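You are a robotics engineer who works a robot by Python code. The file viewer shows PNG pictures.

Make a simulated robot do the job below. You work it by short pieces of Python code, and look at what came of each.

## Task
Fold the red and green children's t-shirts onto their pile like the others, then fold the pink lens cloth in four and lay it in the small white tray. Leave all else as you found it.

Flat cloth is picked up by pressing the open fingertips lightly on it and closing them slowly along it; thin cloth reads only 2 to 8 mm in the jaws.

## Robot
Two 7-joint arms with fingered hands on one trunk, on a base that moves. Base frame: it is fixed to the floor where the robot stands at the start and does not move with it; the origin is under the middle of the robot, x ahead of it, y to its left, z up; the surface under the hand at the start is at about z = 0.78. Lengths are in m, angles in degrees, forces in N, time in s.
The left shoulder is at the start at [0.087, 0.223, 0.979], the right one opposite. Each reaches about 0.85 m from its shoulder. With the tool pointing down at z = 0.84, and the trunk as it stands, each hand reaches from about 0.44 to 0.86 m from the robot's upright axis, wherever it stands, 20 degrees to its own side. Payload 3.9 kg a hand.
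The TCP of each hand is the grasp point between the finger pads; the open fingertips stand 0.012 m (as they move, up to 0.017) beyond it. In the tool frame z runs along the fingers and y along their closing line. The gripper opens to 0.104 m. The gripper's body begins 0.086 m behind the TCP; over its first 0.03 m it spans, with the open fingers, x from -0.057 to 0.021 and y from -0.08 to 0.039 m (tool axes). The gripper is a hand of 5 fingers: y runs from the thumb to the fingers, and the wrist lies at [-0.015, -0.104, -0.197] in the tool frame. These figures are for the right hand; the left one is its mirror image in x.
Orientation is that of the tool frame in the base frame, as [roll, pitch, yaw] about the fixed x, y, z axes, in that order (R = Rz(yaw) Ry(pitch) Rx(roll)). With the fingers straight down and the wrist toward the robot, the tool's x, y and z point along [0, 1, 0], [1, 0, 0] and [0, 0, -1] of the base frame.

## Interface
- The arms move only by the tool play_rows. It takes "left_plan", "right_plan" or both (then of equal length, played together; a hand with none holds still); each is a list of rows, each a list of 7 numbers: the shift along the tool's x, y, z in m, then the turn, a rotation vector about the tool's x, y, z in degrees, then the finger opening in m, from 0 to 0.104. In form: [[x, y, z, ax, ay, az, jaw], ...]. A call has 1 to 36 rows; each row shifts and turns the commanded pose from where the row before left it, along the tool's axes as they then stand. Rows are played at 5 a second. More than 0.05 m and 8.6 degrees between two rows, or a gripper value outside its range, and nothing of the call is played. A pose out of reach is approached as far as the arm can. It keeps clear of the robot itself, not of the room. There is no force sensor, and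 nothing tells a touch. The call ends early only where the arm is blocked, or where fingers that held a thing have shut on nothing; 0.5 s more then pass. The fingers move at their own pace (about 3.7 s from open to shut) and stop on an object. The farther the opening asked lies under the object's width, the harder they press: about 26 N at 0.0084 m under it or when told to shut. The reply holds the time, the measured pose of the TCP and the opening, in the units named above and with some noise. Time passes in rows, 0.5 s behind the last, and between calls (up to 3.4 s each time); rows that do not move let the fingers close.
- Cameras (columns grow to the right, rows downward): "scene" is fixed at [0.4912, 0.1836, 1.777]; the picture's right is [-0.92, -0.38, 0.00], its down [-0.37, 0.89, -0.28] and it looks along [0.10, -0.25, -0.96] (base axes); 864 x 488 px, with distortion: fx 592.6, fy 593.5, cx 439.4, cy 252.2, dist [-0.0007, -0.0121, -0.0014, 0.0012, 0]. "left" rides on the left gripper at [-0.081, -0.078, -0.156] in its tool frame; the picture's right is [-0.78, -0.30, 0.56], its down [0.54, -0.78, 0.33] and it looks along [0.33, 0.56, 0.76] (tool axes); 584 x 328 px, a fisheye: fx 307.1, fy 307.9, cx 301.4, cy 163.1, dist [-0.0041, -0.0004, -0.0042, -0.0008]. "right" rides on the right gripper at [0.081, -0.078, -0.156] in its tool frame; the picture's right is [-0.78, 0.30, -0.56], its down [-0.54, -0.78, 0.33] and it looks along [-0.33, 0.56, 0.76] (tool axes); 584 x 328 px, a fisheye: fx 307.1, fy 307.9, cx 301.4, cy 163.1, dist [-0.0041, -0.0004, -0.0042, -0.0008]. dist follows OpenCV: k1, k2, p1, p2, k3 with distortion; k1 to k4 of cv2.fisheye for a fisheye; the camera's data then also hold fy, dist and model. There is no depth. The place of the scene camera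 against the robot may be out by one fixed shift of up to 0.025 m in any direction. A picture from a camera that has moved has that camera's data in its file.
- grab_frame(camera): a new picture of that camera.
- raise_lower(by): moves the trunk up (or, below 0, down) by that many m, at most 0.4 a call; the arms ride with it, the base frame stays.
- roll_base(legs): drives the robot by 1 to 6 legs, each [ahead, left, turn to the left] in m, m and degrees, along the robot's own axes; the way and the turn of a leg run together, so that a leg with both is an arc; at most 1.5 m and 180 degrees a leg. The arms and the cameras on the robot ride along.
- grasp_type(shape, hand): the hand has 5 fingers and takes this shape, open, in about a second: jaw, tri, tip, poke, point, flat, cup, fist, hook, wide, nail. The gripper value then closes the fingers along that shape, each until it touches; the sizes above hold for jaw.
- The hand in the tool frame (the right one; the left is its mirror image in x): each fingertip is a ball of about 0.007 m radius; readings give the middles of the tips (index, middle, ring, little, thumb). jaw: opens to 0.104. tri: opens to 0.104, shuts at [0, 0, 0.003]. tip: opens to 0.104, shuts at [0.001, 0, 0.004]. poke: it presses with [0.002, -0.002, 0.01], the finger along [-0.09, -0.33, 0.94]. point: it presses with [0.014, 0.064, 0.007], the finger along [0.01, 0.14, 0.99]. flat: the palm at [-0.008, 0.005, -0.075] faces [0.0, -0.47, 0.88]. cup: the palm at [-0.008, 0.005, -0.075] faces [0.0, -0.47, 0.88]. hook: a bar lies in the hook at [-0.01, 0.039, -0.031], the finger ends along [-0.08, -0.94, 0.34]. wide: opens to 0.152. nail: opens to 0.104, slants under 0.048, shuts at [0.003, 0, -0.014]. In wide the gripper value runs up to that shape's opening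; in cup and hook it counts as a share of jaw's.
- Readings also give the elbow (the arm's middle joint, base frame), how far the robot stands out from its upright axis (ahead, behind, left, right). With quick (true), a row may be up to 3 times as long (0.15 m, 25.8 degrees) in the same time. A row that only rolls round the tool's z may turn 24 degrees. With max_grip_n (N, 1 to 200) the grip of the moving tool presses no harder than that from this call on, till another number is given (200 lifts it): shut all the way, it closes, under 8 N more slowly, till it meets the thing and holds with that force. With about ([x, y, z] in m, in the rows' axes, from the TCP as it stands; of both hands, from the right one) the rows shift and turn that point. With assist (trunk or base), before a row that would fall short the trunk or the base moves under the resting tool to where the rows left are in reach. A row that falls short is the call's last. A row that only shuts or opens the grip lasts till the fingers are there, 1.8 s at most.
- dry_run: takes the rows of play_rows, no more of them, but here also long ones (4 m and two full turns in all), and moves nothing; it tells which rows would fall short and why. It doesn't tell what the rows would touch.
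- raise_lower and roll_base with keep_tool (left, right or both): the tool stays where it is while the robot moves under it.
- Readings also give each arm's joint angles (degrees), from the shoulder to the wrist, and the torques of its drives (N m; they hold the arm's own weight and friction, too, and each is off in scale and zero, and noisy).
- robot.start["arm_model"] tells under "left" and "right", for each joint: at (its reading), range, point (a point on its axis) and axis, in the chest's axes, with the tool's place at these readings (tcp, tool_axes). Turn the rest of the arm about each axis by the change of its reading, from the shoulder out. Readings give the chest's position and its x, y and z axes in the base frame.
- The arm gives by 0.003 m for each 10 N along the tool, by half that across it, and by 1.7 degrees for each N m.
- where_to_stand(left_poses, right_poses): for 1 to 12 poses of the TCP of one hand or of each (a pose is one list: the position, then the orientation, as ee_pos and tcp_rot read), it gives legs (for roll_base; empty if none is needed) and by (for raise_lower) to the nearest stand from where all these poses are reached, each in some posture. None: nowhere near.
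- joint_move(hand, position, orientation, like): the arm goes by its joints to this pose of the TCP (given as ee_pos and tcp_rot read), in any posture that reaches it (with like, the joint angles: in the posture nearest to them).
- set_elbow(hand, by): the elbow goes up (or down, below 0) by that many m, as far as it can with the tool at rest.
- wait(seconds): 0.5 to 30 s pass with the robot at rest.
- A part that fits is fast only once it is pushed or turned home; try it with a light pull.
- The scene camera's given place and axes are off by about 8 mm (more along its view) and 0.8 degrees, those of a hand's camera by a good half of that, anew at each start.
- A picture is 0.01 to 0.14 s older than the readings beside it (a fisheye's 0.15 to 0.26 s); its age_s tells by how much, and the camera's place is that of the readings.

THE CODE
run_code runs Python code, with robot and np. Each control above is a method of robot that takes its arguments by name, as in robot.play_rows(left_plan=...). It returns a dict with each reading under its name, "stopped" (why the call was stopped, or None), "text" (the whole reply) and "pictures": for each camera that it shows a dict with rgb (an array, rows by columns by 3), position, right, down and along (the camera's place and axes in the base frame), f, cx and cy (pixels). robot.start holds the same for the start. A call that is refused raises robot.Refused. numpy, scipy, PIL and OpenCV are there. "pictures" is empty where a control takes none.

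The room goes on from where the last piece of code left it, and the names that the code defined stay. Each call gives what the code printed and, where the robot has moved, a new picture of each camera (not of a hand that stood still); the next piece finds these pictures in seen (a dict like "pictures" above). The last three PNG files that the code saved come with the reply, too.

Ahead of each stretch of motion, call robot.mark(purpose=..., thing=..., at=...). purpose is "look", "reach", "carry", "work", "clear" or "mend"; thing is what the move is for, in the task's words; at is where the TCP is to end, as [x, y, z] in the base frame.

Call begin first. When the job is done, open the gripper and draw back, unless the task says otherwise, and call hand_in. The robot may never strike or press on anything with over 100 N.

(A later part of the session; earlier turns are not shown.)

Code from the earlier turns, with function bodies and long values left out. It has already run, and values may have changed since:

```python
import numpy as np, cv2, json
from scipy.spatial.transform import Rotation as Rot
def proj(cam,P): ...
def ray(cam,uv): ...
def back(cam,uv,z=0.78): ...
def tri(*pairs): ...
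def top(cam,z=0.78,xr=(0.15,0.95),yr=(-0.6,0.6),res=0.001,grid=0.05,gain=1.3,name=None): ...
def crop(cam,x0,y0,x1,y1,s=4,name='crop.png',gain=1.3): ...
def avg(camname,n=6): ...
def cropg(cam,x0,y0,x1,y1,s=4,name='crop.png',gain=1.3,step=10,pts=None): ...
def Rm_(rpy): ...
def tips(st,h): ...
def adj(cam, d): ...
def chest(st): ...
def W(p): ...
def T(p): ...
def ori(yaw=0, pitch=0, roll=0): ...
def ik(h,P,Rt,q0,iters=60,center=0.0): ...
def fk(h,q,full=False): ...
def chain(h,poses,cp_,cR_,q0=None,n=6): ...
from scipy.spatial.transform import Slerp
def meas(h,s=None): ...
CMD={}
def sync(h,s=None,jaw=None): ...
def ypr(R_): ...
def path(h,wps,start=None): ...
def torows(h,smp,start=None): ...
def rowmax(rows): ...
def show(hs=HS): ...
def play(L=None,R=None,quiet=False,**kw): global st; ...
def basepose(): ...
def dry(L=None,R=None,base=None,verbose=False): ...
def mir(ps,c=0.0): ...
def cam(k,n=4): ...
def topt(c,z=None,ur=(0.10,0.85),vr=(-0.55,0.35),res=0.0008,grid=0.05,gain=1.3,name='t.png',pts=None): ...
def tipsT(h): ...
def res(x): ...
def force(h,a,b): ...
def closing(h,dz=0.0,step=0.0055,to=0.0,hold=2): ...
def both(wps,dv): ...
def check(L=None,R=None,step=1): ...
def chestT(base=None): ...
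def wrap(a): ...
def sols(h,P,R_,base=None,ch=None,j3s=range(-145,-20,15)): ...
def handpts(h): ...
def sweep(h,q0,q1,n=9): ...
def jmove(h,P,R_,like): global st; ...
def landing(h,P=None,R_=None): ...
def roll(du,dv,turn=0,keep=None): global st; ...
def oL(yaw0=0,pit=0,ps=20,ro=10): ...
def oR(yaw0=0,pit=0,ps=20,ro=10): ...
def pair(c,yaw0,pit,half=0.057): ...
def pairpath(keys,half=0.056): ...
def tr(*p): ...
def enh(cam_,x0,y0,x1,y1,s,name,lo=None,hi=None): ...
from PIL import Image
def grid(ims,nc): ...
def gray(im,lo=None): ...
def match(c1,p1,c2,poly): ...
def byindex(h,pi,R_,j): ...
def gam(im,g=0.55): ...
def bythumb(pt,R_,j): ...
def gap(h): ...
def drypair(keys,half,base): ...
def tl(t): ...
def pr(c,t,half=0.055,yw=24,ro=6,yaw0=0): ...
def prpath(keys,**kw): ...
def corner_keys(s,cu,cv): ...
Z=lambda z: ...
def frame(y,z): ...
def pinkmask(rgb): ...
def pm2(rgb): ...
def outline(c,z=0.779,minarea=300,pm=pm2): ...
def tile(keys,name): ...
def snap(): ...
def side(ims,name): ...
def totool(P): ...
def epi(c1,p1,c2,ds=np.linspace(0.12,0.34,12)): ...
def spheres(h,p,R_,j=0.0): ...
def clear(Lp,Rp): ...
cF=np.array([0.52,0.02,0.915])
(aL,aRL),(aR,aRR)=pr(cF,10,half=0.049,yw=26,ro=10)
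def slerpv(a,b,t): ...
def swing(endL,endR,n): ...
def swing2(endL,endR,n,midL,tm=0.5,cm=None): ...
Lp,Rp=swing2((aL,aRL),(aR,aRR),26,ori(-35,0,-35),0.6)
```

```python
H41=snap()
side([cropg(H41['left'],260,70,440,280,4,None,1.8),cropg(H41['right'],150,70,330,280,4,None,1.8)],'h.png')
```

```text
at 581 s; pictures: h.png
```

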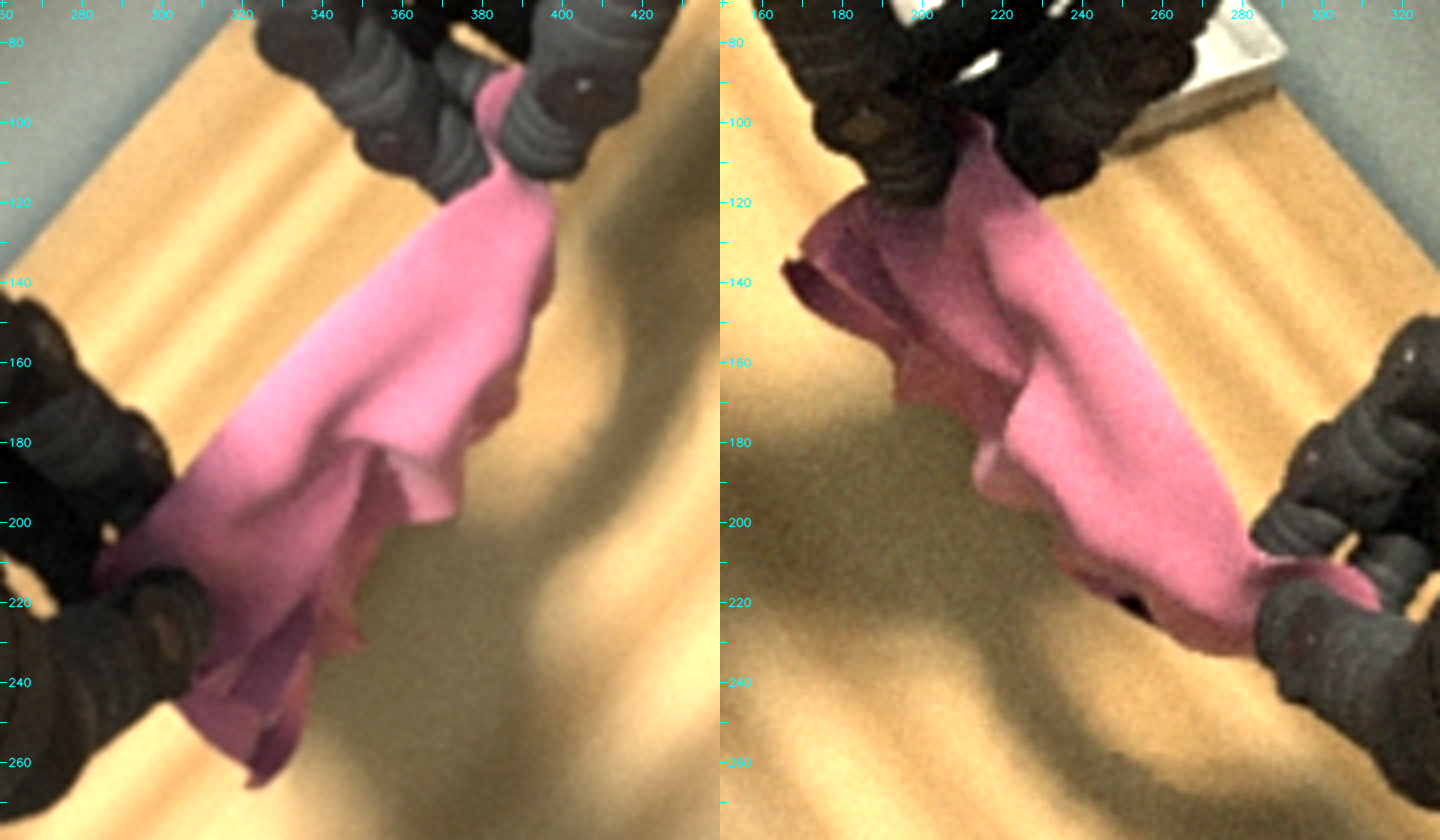

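```python
def vplane(c,u,vr=(-0.07,0.11),zr=(0.82,0.94),res=0.0002,gain=1.8):
    vs=np.arange(vr[1],vr[0],-res); zs=np.arange(zr[1],zr[0],-res)
    V,Zz=np.meshgrid(vs,zs); P=np.stack([np.full_like(V,u),V,Zz],-1).reshape(-1,3)
    uv=proj(c,W(P)).reshape(*V.shape,2).astype(np.float32)
    im=cv2.remap(c['rgb'],uv[...,0],uv[...,1],cv2.INTER_CUBIC); im=np.clip(im.astype(float)*gain,0,255).astype(np.uint8)
    for v in np.arange(np.ceil(vr[0]/0.02)*0.02,vr[1],0.02):
        x=int((vr[1]-v)/res); cv2.line(im,(x,0),(x,8),(0,255,255),1); cv2.putText(im,'%.2f'%v,(x-14,20),0,0.4,(0,255,255),1)
    for z in np.arange(np.ceil(zr[0]/0.02)*0.02,zr[1],0.02):
        y=int((zr[1]-z)/res); cv2.line(im,(0,y),(8,y),(0,255,255),1); cv2.putText(im,'%.2f'%z,(10,y+4),0,0.4,(0,255,255),1)
    return im
side([vplane(H41['left'],0.517),vplane(H41['right'],0.517)],'t.png')
L_,R_=H41['left'],H41['right']
for nm,a,b in [('pleat top',(346,179),(228,157)),('p2',(375,181),(221,180)),('p3',(373,199),(213,188)),('BC',(323,266),(165,136)),('q',(351,230),(193,169))]:
    print(nm,np.round(tr((L_,a),(R_,b)),4))
cropg(H41['scene'],430,290,510,370,9,'c.png',1.4)
```

```text
[0.5173 0.0321 0.9079] [[2.1, 1.6], [1.9, -1.8]]
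pleat top [0.5173 0.0321 0.9079]
[0.5029 0.0221 0.9043] [[0.4, 0.3], [0.5, -0.4]]
p2 [0.5029 0.0221 0.9043]
[0.5141 0.0275 0.8727] [[1.2, 0.9], [1.1, -1.0]]
p3 [0.5141 0.0275 0.8727]
[0.5184 0.0903 0.8557] [[2.4, 1.7], [2.1, -1.9]]
BC [0.5184 0.0903 0.8557]
[0.5239 0.0547 0.8508] [[2.0, 1.4], [1.8, -1.6]]
q [0.5239 0.0547 0.8508]
at 581 s; pictures: t.png, c.png
```

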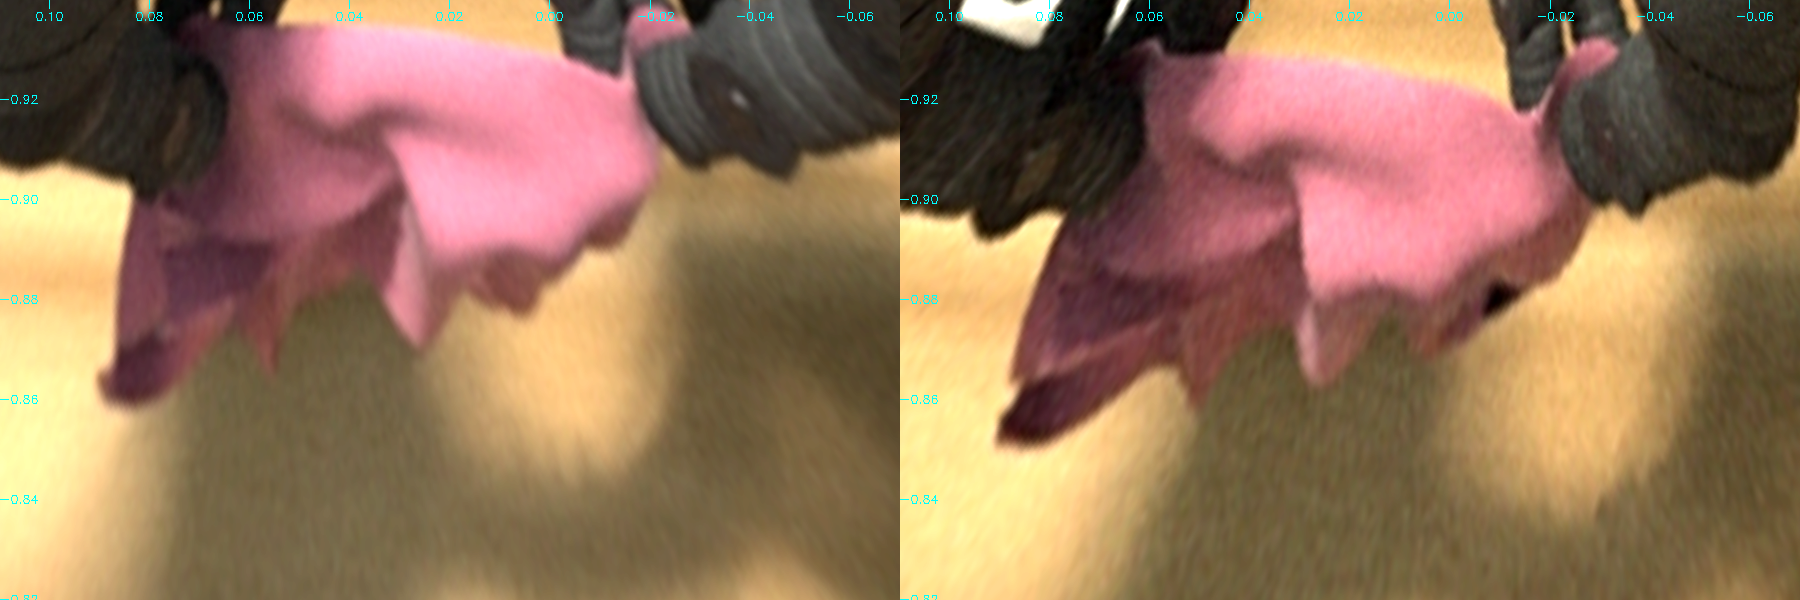

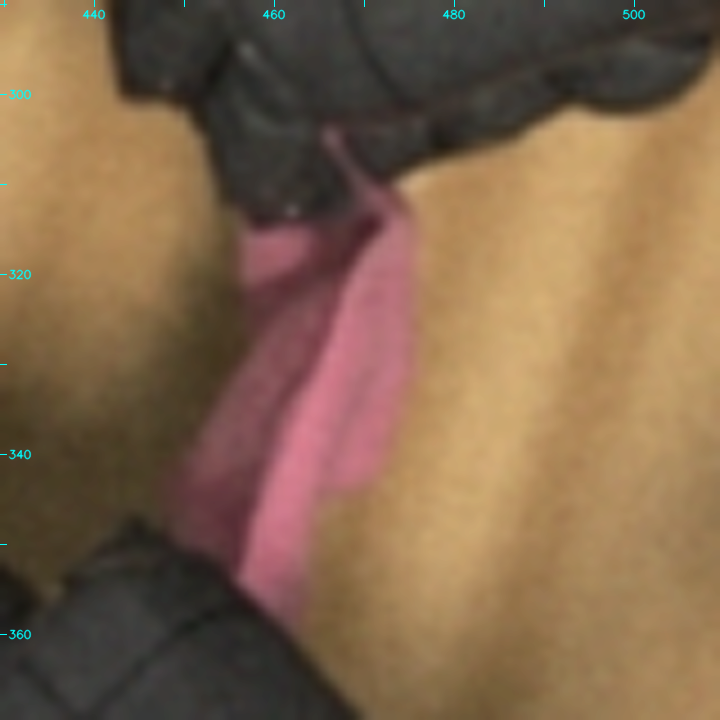

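```python
cF=np.array([0.55,0.02,0.905])
Lp,Rp=prpath([(9,cF,46,0.0)],half=0.051,yw=26,ro=10)
robot.mark(purpose='look',thing='pink lens cloth',at=W(Lp[-1][0]).tolist())
if check(Lp,Rp): play(Lp,Rp); print(gap('left')[0],gap('right')[0])
```

```text
dry: every row is in reach
left pos [0.5497 0.0706 0.9055] ypr [-25.8  41.3  10.7] err mm [-0.3 -0.4  0.5] open 0.0041 q [  67   53 -103  114  -32  -49   98] elbow [0.27 0.42 1.11]
right pos [ 0.5508 -0.0302  0.9057] ypr [ 25.6  41.3 -10.8] err mm [0.8 0.8 0.7] open 0.0034 q [ 46  25 -74 102 -21 -44  63] elbow [ 0.22 -0.39  0.99]
t 583.7 stopped None chest [-0.0013, -0.0265, 1.2014]
[0.0143 0.0145] [0.0143 0.0163]
at 584 s; pictures: scene, right, left
```

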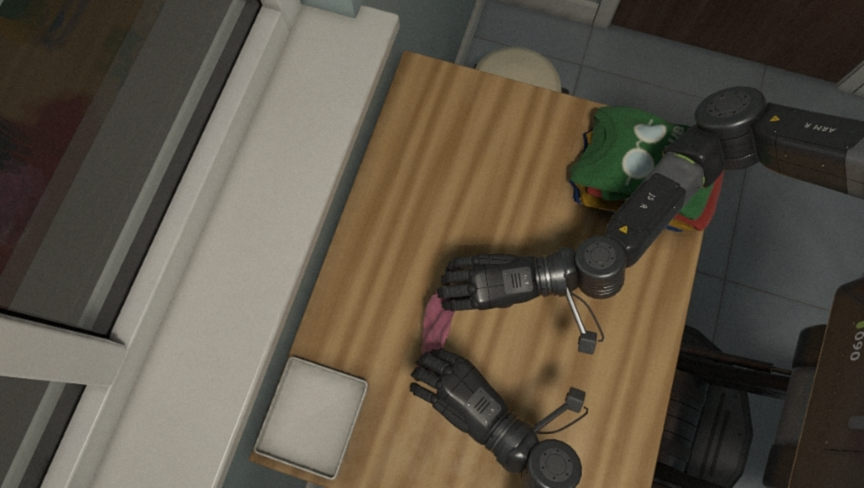

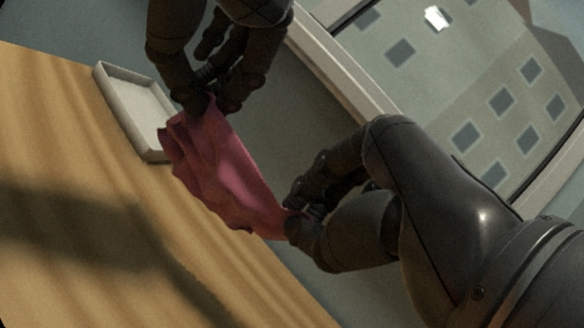

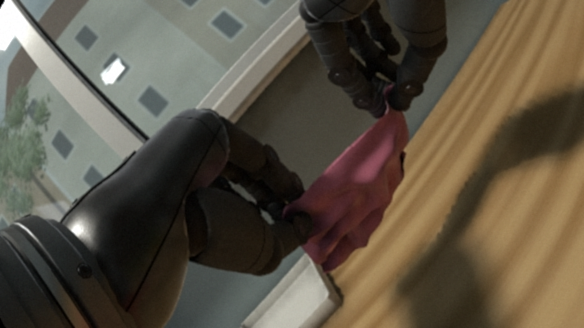

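```python
H42=snap()
side([vplane(H42['left'],0.552,zr=(0.81,0.93)),vplane(H42['right'],0.552,zr=(0.81,0.93))],'t.png')
side([cropg(H42['left'],270,70,450,310,4,None,1.8),cropg(H42['right'],140,70,320,310,4,None,1.8)],'h.png')
cropg(H42['scene'],410,285,490,365,9,'c.png',1.4)
```

```text
at 584 s; pictures: t.png, h.png, c.png
```

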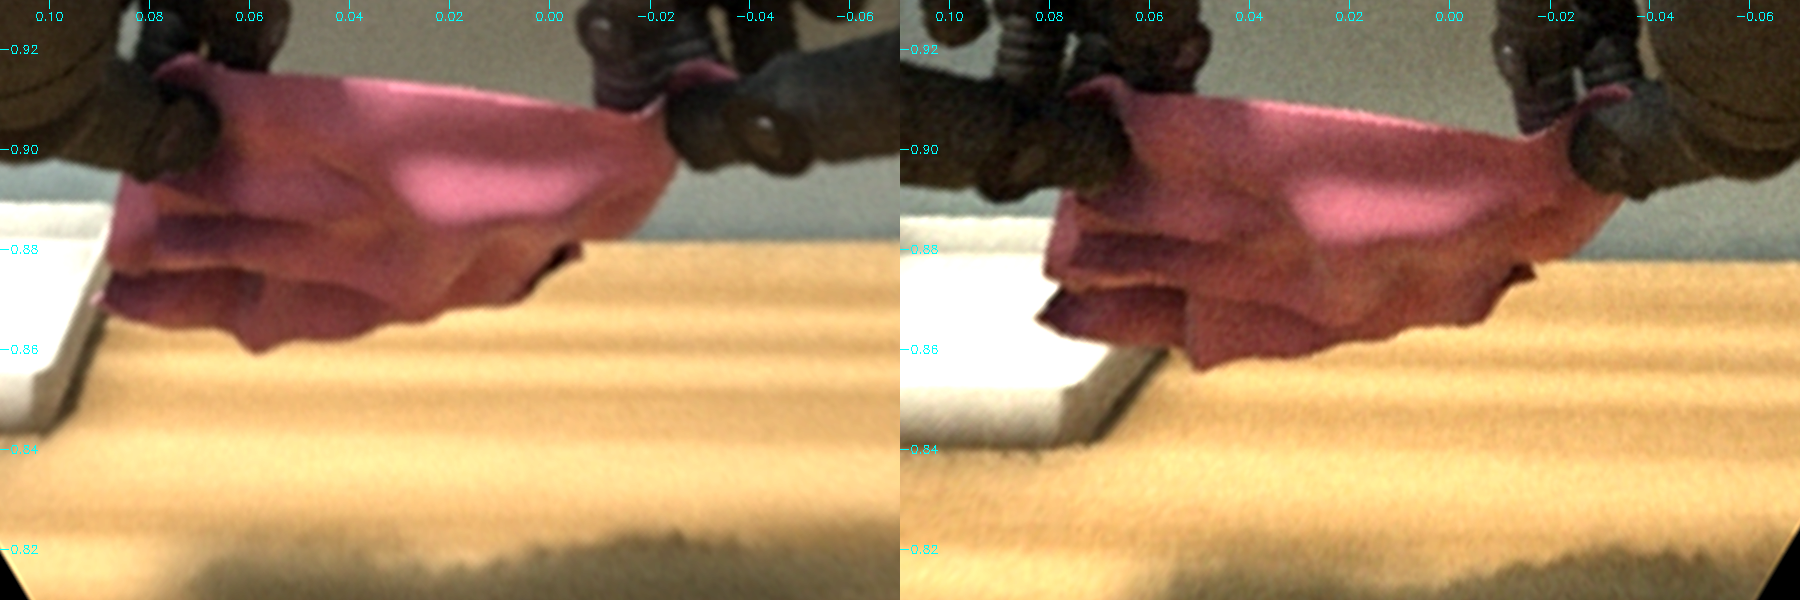

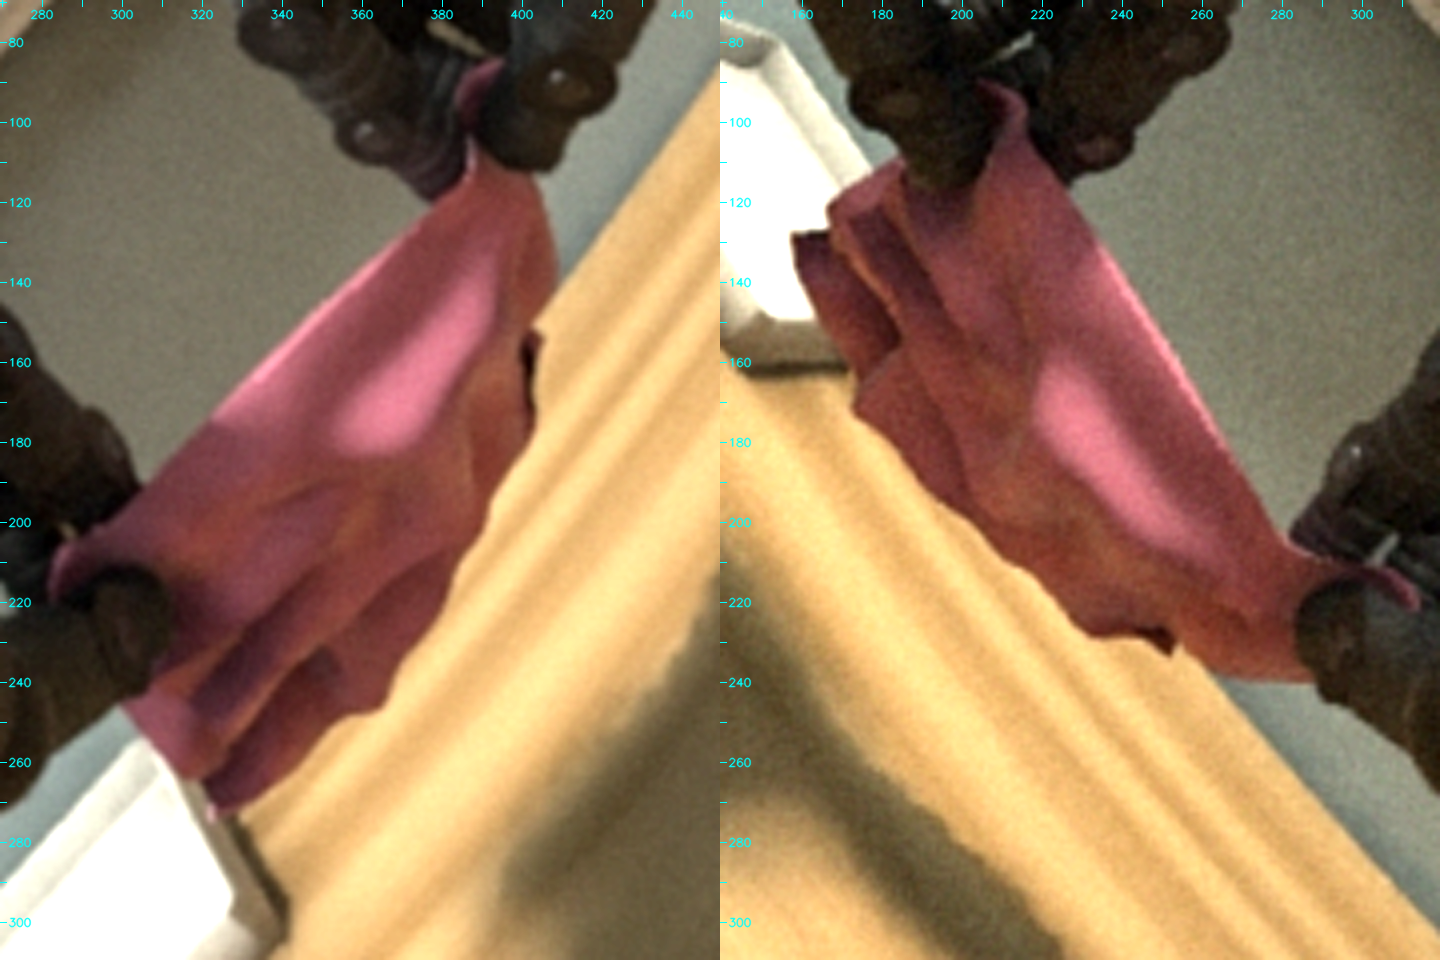

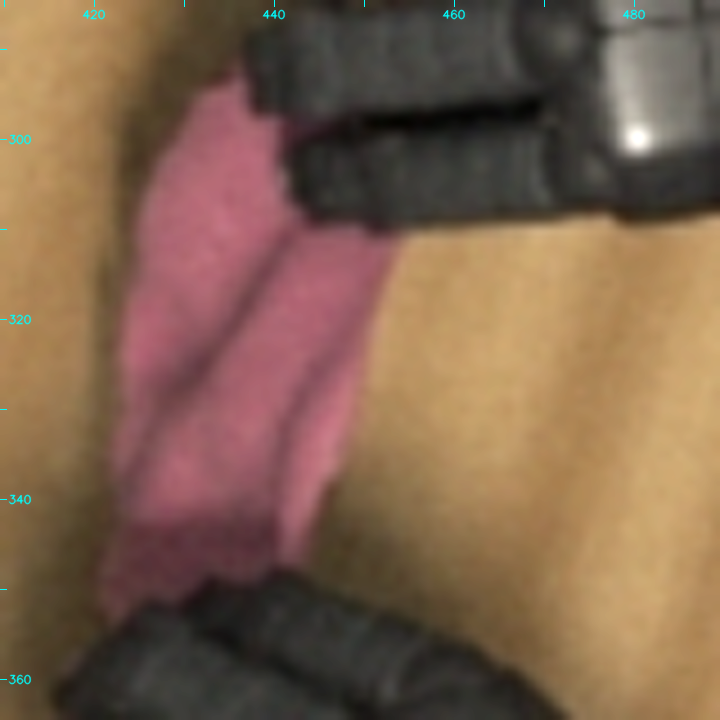

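```python
cF=np.array([0.53,0.0,0.965])
Lp,Rp=prpath([(9,cF,18,0.0)],half=0.049,yw=26,ro=12)
robot.mark(purpose='mend',thing='pink lens cloth',at=W(Lp[-1][0]).tolist())
Rp2=path('right',[(3,None,None,0.02),(4,Rp[-1][0]+[-0.005,-0.035,0.012],ori(32,18,4),0.03),(9,(0.49,-0.12,0.885),ori(55,45,0),0.03)],start=Rp[-1])
if check(Lp+[Lp[-1]]*len(Rp2),Rp+Rp2):
    play(Lp,Rp,quiet=True); play(R=Rp2); print(gap('left')[0])
```

```text
dry: every row is in reach
right pos [ 0.4909 -0.1192  0.8849] ypr [54.8 45.   0.1] err mm [ 0.9  0.8 -0.1] open 0.0302 q [ 54  49 -86  98  34  13  27] elbow [ 0.18 -0.5   1.06]
t 591.2 stopped None chest [-0.0009, -0.0275, 1.2006]
[0.0143 0.0145]
at 591 s; pictures: scene, right, left
```

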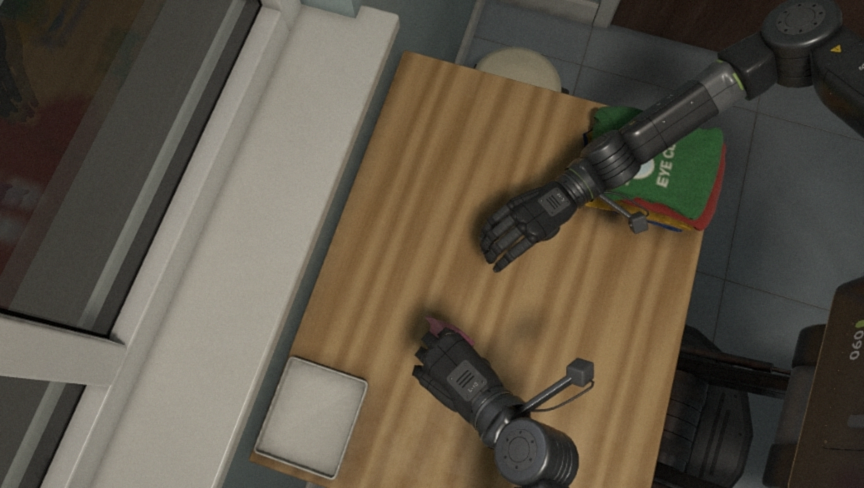

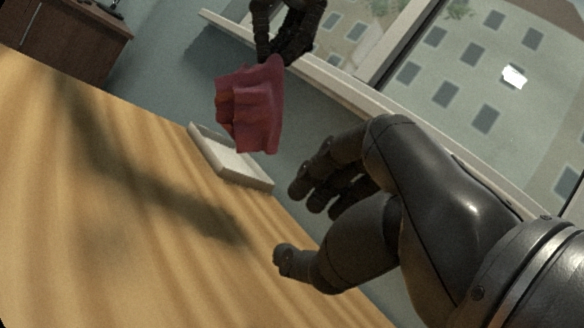

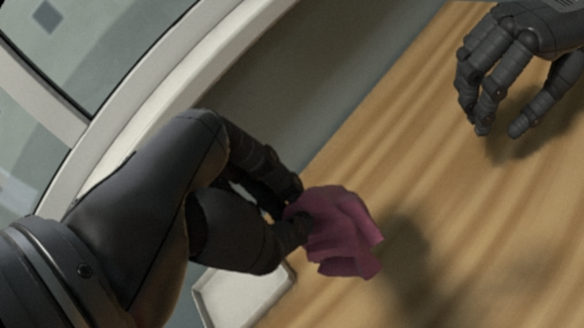

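```python
H43=snap()
side([cropg(H43['left'],260,150,440,328,5,None,1.9),cropg(H43['right'],130,10,300,190,5,None,1.9)],'h.png')
```

```text
at 591 s; pictures: h.png
```

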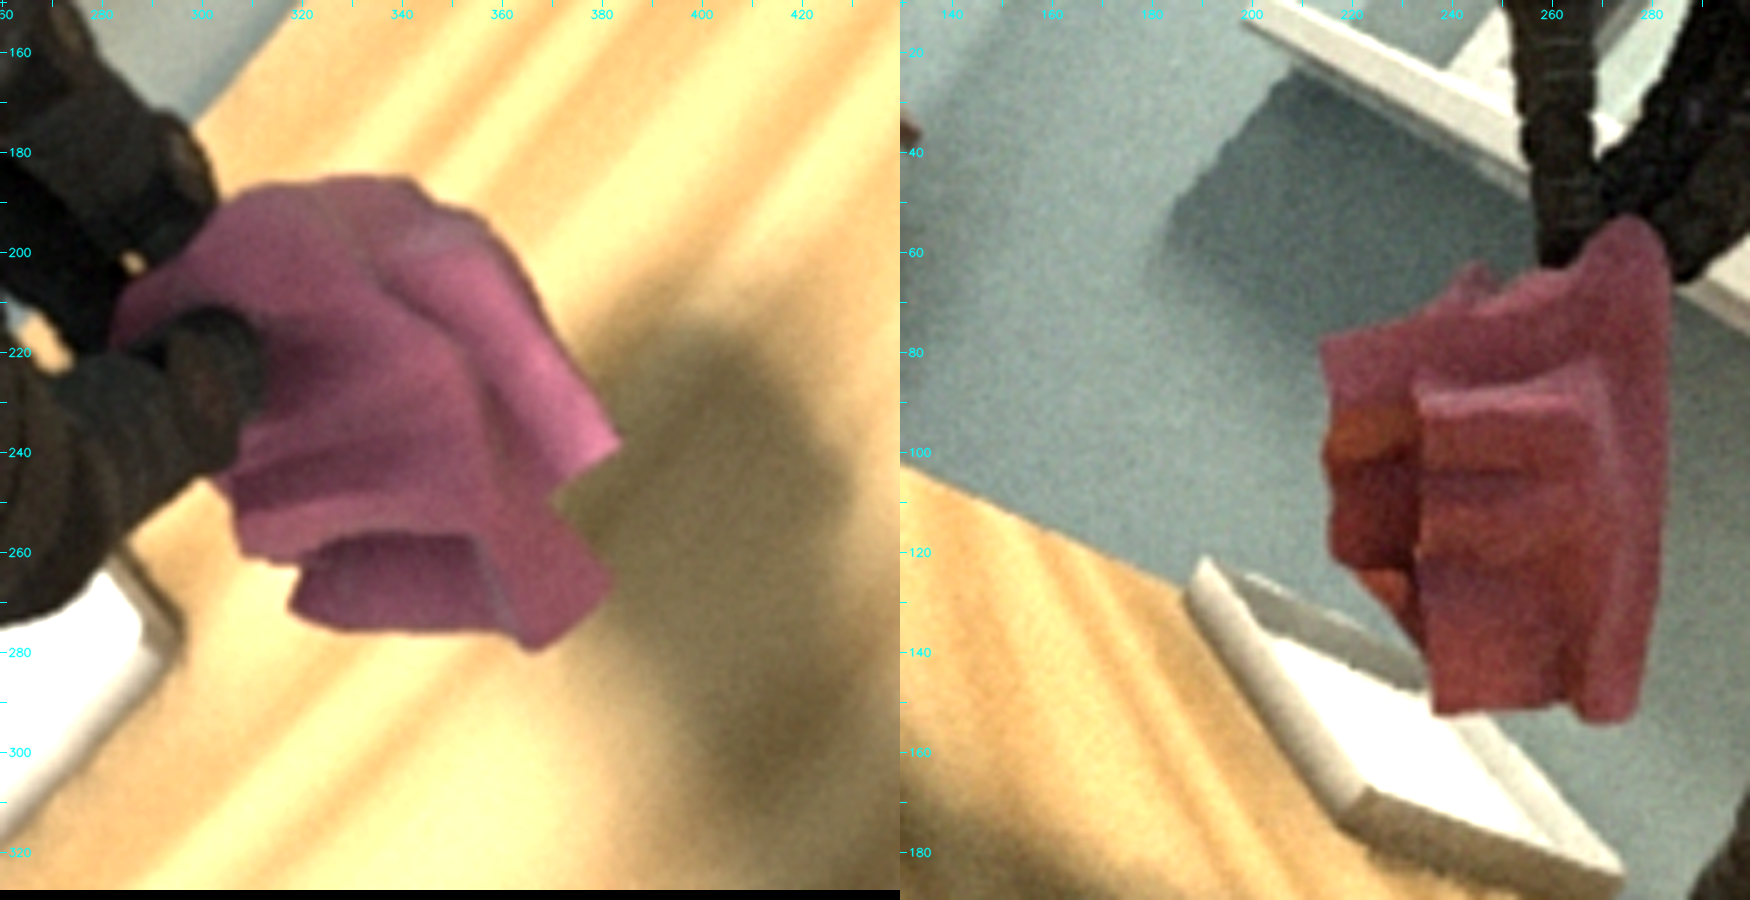

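```python
def overlay(cA,pts,cB,box,zs,s=5,gain=1.9):
    im=cropg(cB,*box,s,None,gain); cols=[(255,0,0),(0,160,0),(0,0,255),(0,200,200),(200,120,0),(0,0,0),(255,255,255)]
    for (k,p),col in zip(pts.items(),cols):
        o=np.array(cA['position']); d=np.ravel(ray(cA,p))
        for r in zs:
            a=np.ravel(proj(cB,o+d*r)); q=(int((a[0]-box[0]+.5)*s),int((a[1]-box[1]+.5)*s))
            cv2.circle(im,q,2,col,-1); cv2.putText(im,'%s%d'%(k,round(r*100)),(q[0]+4,q[1]),0,0.35,col,1)
    return im
L_,R_,S_=H43['left'],H43['right'],H43['scene']
pts={'A':(237,152),'P':(233,89),'B':(214,78),'m':(215,120),'t':(272,153),'c':(246,63)}
side([overlay(R_,pts,L_,(260,150,440,328),np.arange(0.28,0.42,0.02)),overlay(R_,pts,S_,(410,295,500,385),np.arange(0.28,0.42,0.02),10,1.5)],'h.png')
def atr(c,p,r): return T(np.array(c['position'])+np.ravel(ray(c,p))*r)
print(np.round(T(R_['position']),3),np.linalg.norm(meas('left')[0]-T(R_['position'])))
```

```text
[ 0.33  -0.207  0.941] 0.32415827924025015
at 591 s; pictures: h.png
```

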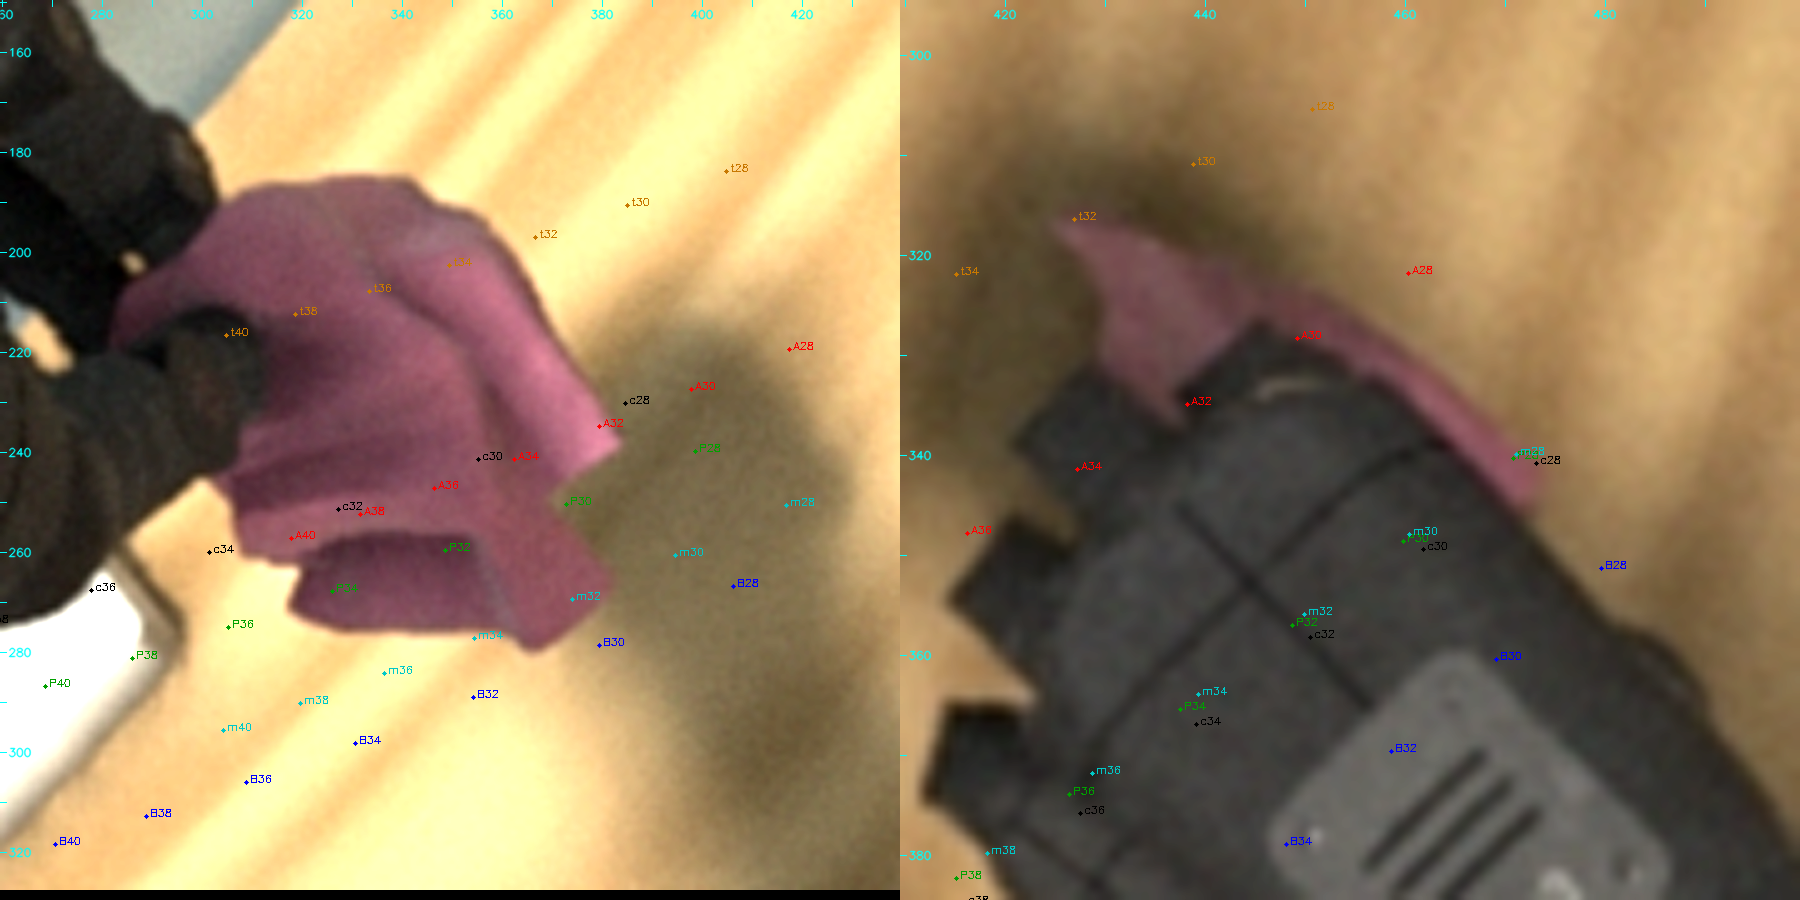

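```python
for k,r in [('A',0.31),('A',0.32),('A',0.33),('P',0.292),('B',0.31),('m',0.313),('t',0.325),('c',0.335)]:
    print(k,r,np.round(atr(R_,pts[k],r),4))
print(np.round(meas('left')[0],4))
for nm,a,b in [('P',(383,238),(233,89)),('B?',(367,280),(214,78)),('c',(308,261),(246,63))]:
    print(nm,np.round(tr((L_,a),(R_,b)),4))
Image.fromarray(cv2.resize(gam(R_['rgb'][40:170,195:300],0.55),None,fx=8,fy=8,interpolation=cv2.INTER_CUBIC)).save('h.png')
```

```text
A 0.31 [0.5388 0.0106 0.8666]
A 0.32 [0.5455 0.0177 0.8642]
A 0.33 [0.5522 0.0247 0.8618]
P 0.292 [0.5028 0.0278 0.9164]
B 0.31 [0.4951 0.0546 0.9131]
m 0.313 [0.5146 0.0389 0.8792]
t 0.325 [0.573  0.0019 0.8834]
c 0.335 [0.5247 0.0663 0.9435]
[0.5296 0.0479 0.9653]
[0.5034 0.0248 0.9179] [[1.4, 3.5], [2.8, 0.2]]
P [0.5034 0.0248 0.9179]
[0.4954 0.0529 0.9137] [[0.7, 1.6], [1.3, 0.2]]
B? [0.4954 0.0529 0.9137]
[0.5242 0.0672 0.943 ] [[-0.4, -1.4], [-0.9, -0.1]]
c [0.5242 0.0672 0.943 ]
at 591 s; pictures: h.png
```

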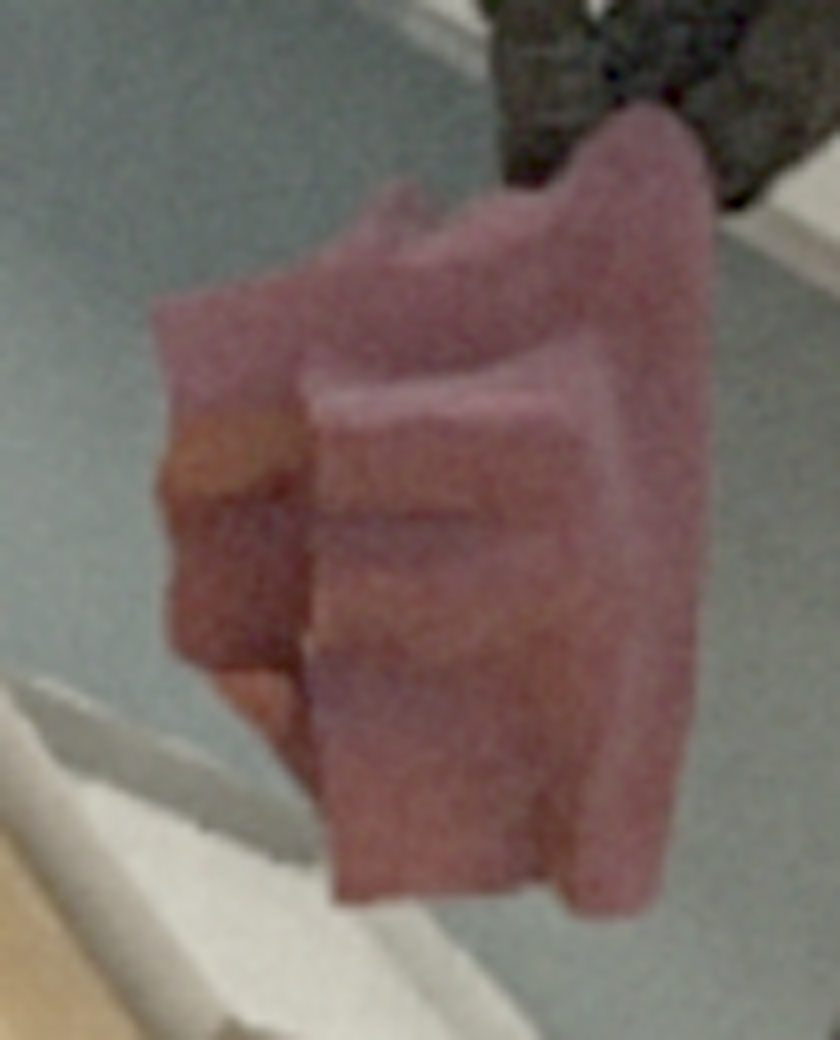

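```python
robot.mark(purpose='mend',thing='pink lens cloth',at=W([0.535,0.085,0.797]).tolist())
d=np.array([0.5,0.866,0]); e=np.array([0.535,0.085,0])
Lp=path('left',[(3,(0.51,0.025,0.96),ori(-27,14,-3),0.0),(7,e-0.165*d+[0,0,0.895],ori(-26,4,-3),0.0),(4,e-0.125*d+[0,0,0.858],ori(-26,2,-3),0.0),(5,e-0.065*d+[0,0,0.82],ori(-24,-2,-3),0.0),(6,e+[0,0,0.797],ori(-22,-8,-2),0.0)])
Rp=path('right',[(4,(0.47,-0.19,0.90),ori(60,30,0),0.03),(6,(0.50,-0.22,0.90),ori(68,8,0),0.02)])
print(min(c[0] for c in clear(Lp,Rp)))
if check(Lp,Rp): play(Lp,Rp); print(gap('left')[0])
```

```text
88
dry: every row is in reach
left pos [0.5338 0.0839 0.7966] ypr [-22.   -7.9  -2. ] err mm [-1.2 -1.1 -0.4] open 0.0044 q [  89   37 -122   93   54  -36   64] elbow [0.34 0.35 1.18]
right pos [ 0.5004 -0.2199  0.9004] ypr [67.9  8.  -0.2] err mm [0.4 0.1 0.4] open 0.019 q [ 112   35 -147   91    4   25   83] elbow [ 0.26 -0.46  1.28]
t 597.5 stopped None chest [0.0, -0.0277, 1.2006]
[0.0132 0.0155]
at 598 s; pictures: scene, right, left
```

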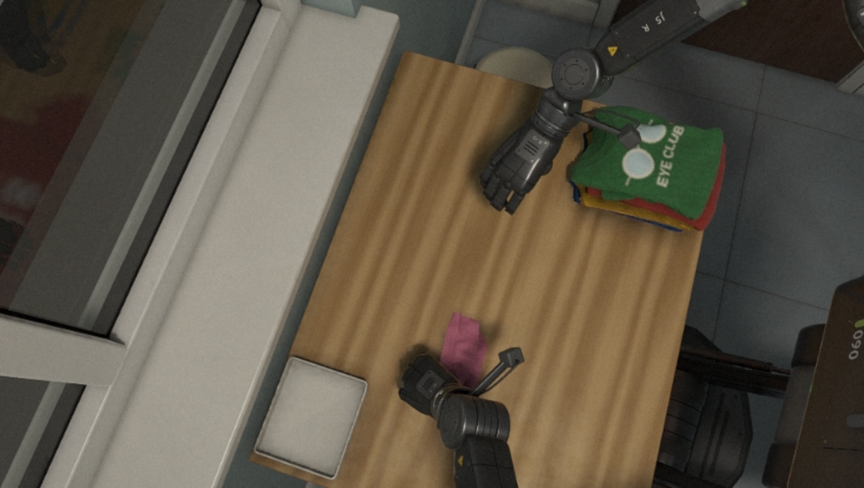

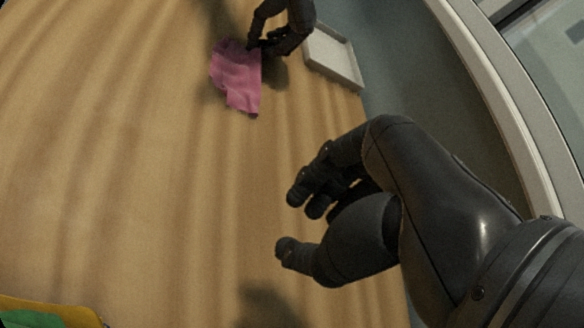

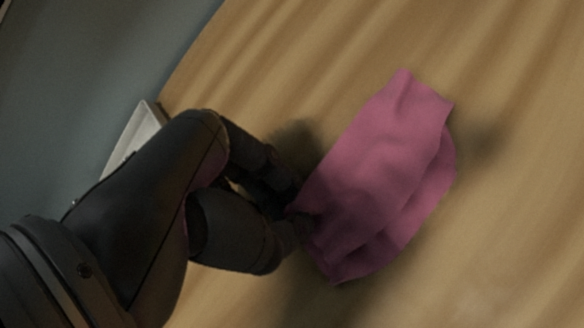

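```python
H44=snap()
side([cropg(H44['left'],275,55,470,295,4,None,1.6),cropg(H44['right'],195,25,285,125,9,None,1.6)],'h.png')
ims=[topt(H44[k],0.784,(0.43,0.58),(-0.06,0.12),0.0003,0.02,1.6,None) for k in ['scene','left','right']]
Image.fromarray(np.hstack(ims)).save('t.png')
```

```text
at 598 s; pictures: h.png, t.png
```

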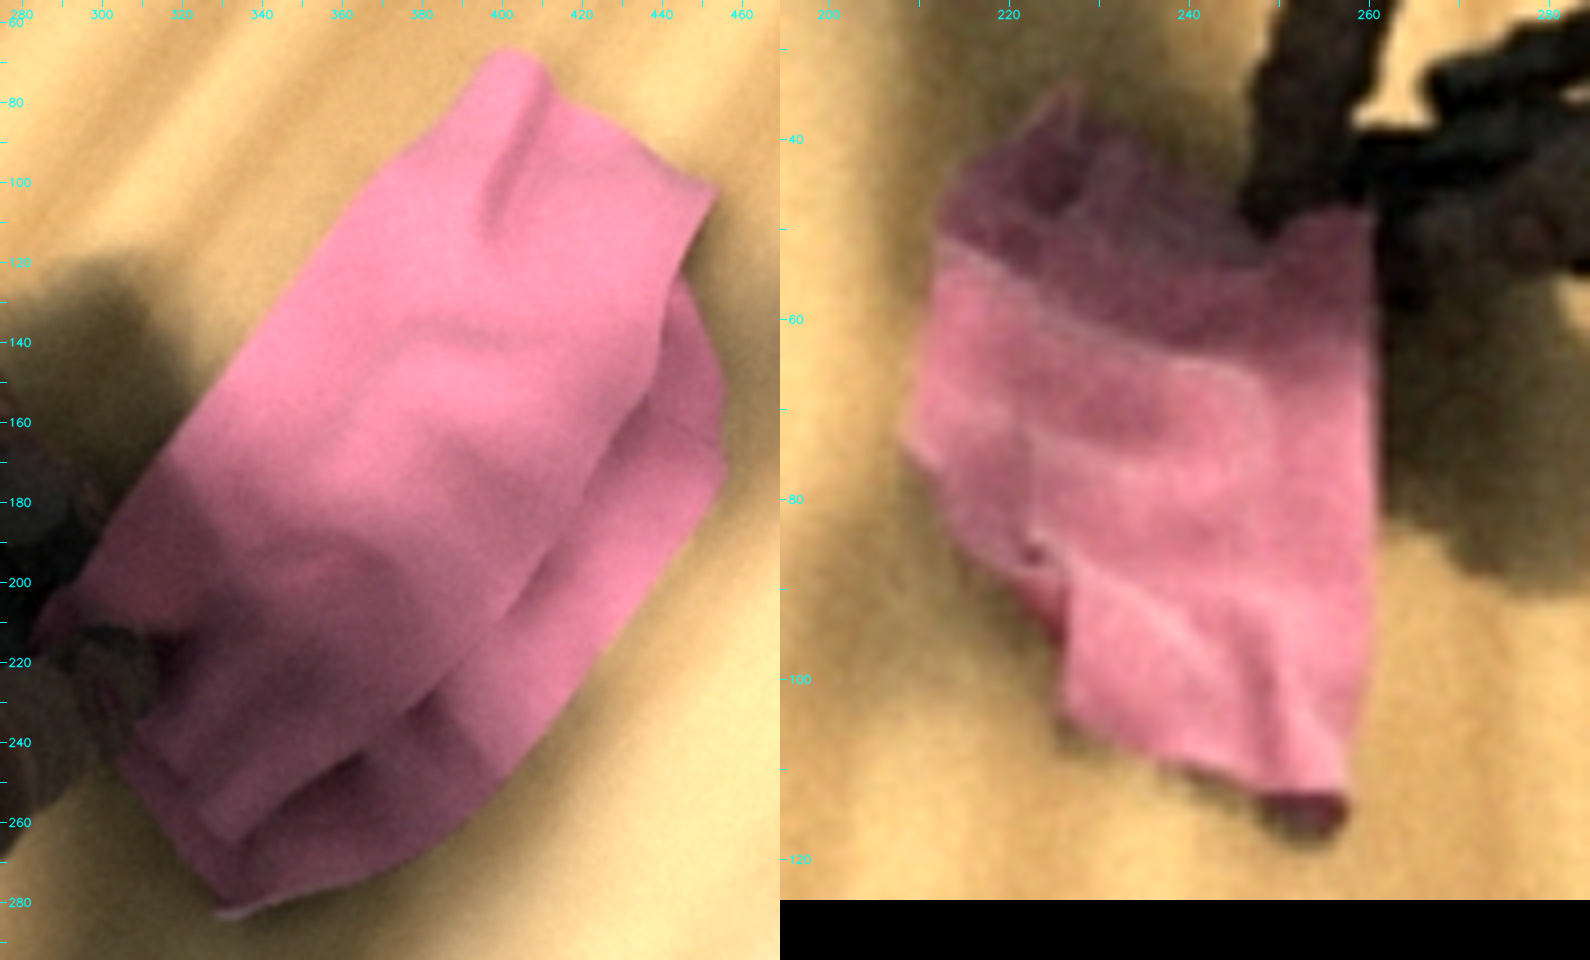

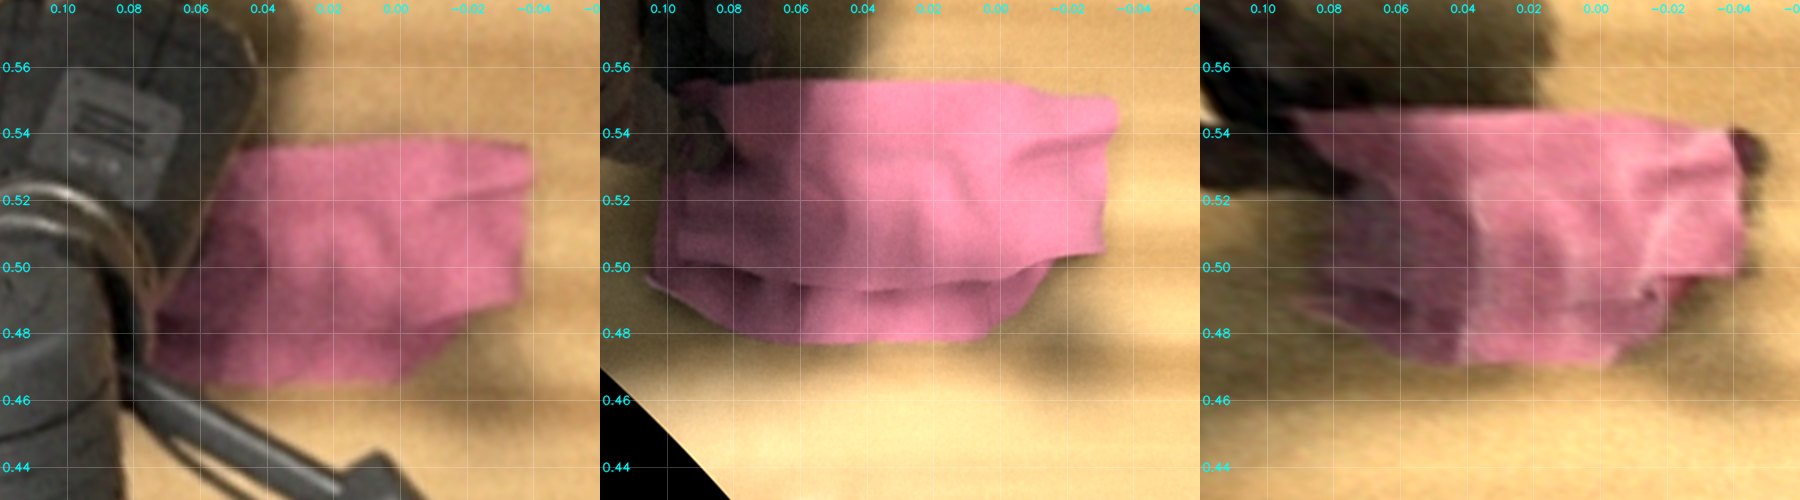

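```python
L_=H44['left']
Image.fromarray(cv2.resize(np.clip((avg if False else (lambda x:x))(L_['rgb'][95:200,400:475]).astype(float)*2.6-150,0,255).astype(np.uint8),None,fx=8,fy=8,interpolation=cv2.INTER_CUBIC)).save('h.png')
for px in [(437,160),(456,168),(443,123),(454,101)]: print(np.round(T(np.ravel(back(L_,px,0.785))),4))
print(np.round(tr((L_,(454,101)),(H44['right'],(226,104))),4),np.round(tr((L_,(456,170)),(H44['right'],(208,74))),4))
for yw,pt in [(75,28),(65,28),(55,25)]:
    Rr=ori(yw,pt,0); a=bythumb((0.487,-0.008,0.80),Rr,0.02); b=bythumb((0.455,-0.045,0.788),Rr,0.02)
    print(yw,clear([CMD['left']],[[a,Rr,0.02]])); dry(R=[((0.49,-0.1,0.86),Rr),(a,Rr),(b,Rr)])
```

```text
[0.4924 0.0059 0.785 ]
[0.4802 0.0032 0.785 ]
[ 0.5025 -0.0151  0.785 ]
[ 0.5046 -0.0312  0.785 ]
[ 0.504  -0.0337  0.7766] [[3.3, 3.0], [2.2, 0.4]]
[0.4764 0.0036 0.778 ] [[4.7, 4.8], [3.0, 0.9]]
[ 0.504  -0.0337  0.7766] [0.4764 0.0036 0.778 ]
75 [(45, 92)]
None | every row is in reach
65 [(45, 92)]
None | every row is in reach
55 [(42, 91)]
None | every row is in reach
at 598 s; pictures: scene, h.png
```

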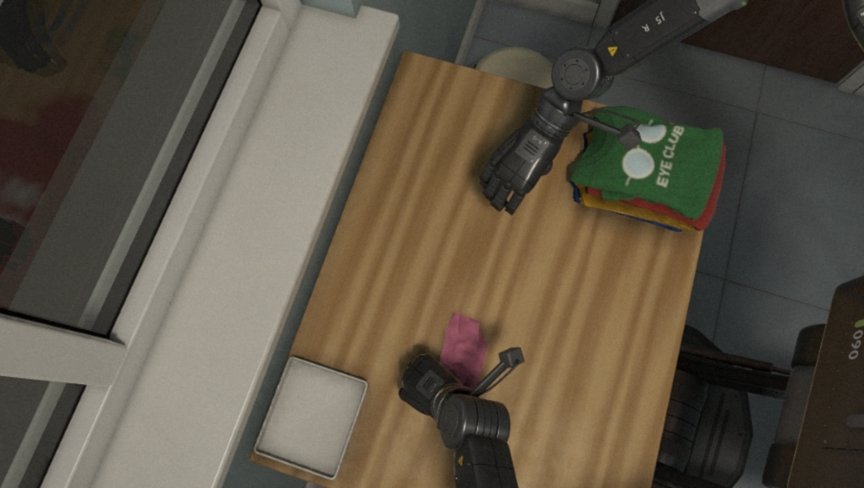

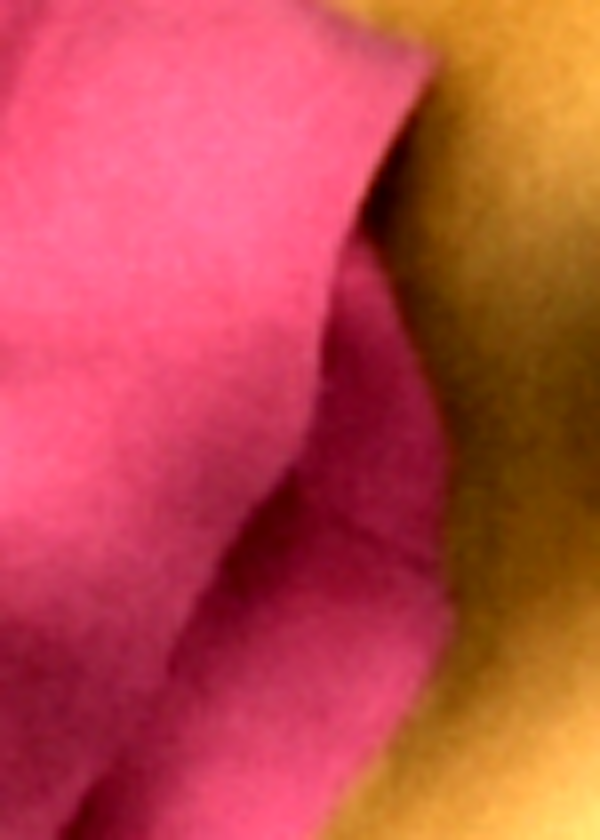

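```python
Rr=ori(65,28,0); a=bythumb((0.490,0.000,0.804),Rr,0.02)
robot.mark(purpose='mend',thing='pink lens cloth',at=W(a).tolist())
Rp=path('right',[(7,(0.492,-0.08,0.865),ori(66,20,0),0.02),(6,a,Rr,0.02)])
if check(R=Rp): play(R=Rp)
print(np.round(tipsT('right'),4))
```

```text
dry: every row is in reach
right pos [0.4969 0.0136 0.8152] ypr [65.2 28.1 -0.1] err mm [0.9 0.9 0.3] open 0.019 q [  69   24 -106   83    0    3   69] elbow [ 0.29 -0.39  1.08]
t 601.6 stopped None chest [-0.0, -0.0268, 1.2002]
[[0.4989 0.0319 0.8199]
 [0.5141 0.0246 0.8196]
 [0.5278 0.0161 0.8235]
 [0.5416 0.0065 0.8356]
 [0.4915 0.0011 0.8036]]
at 602 s; pictures: scene, right
```

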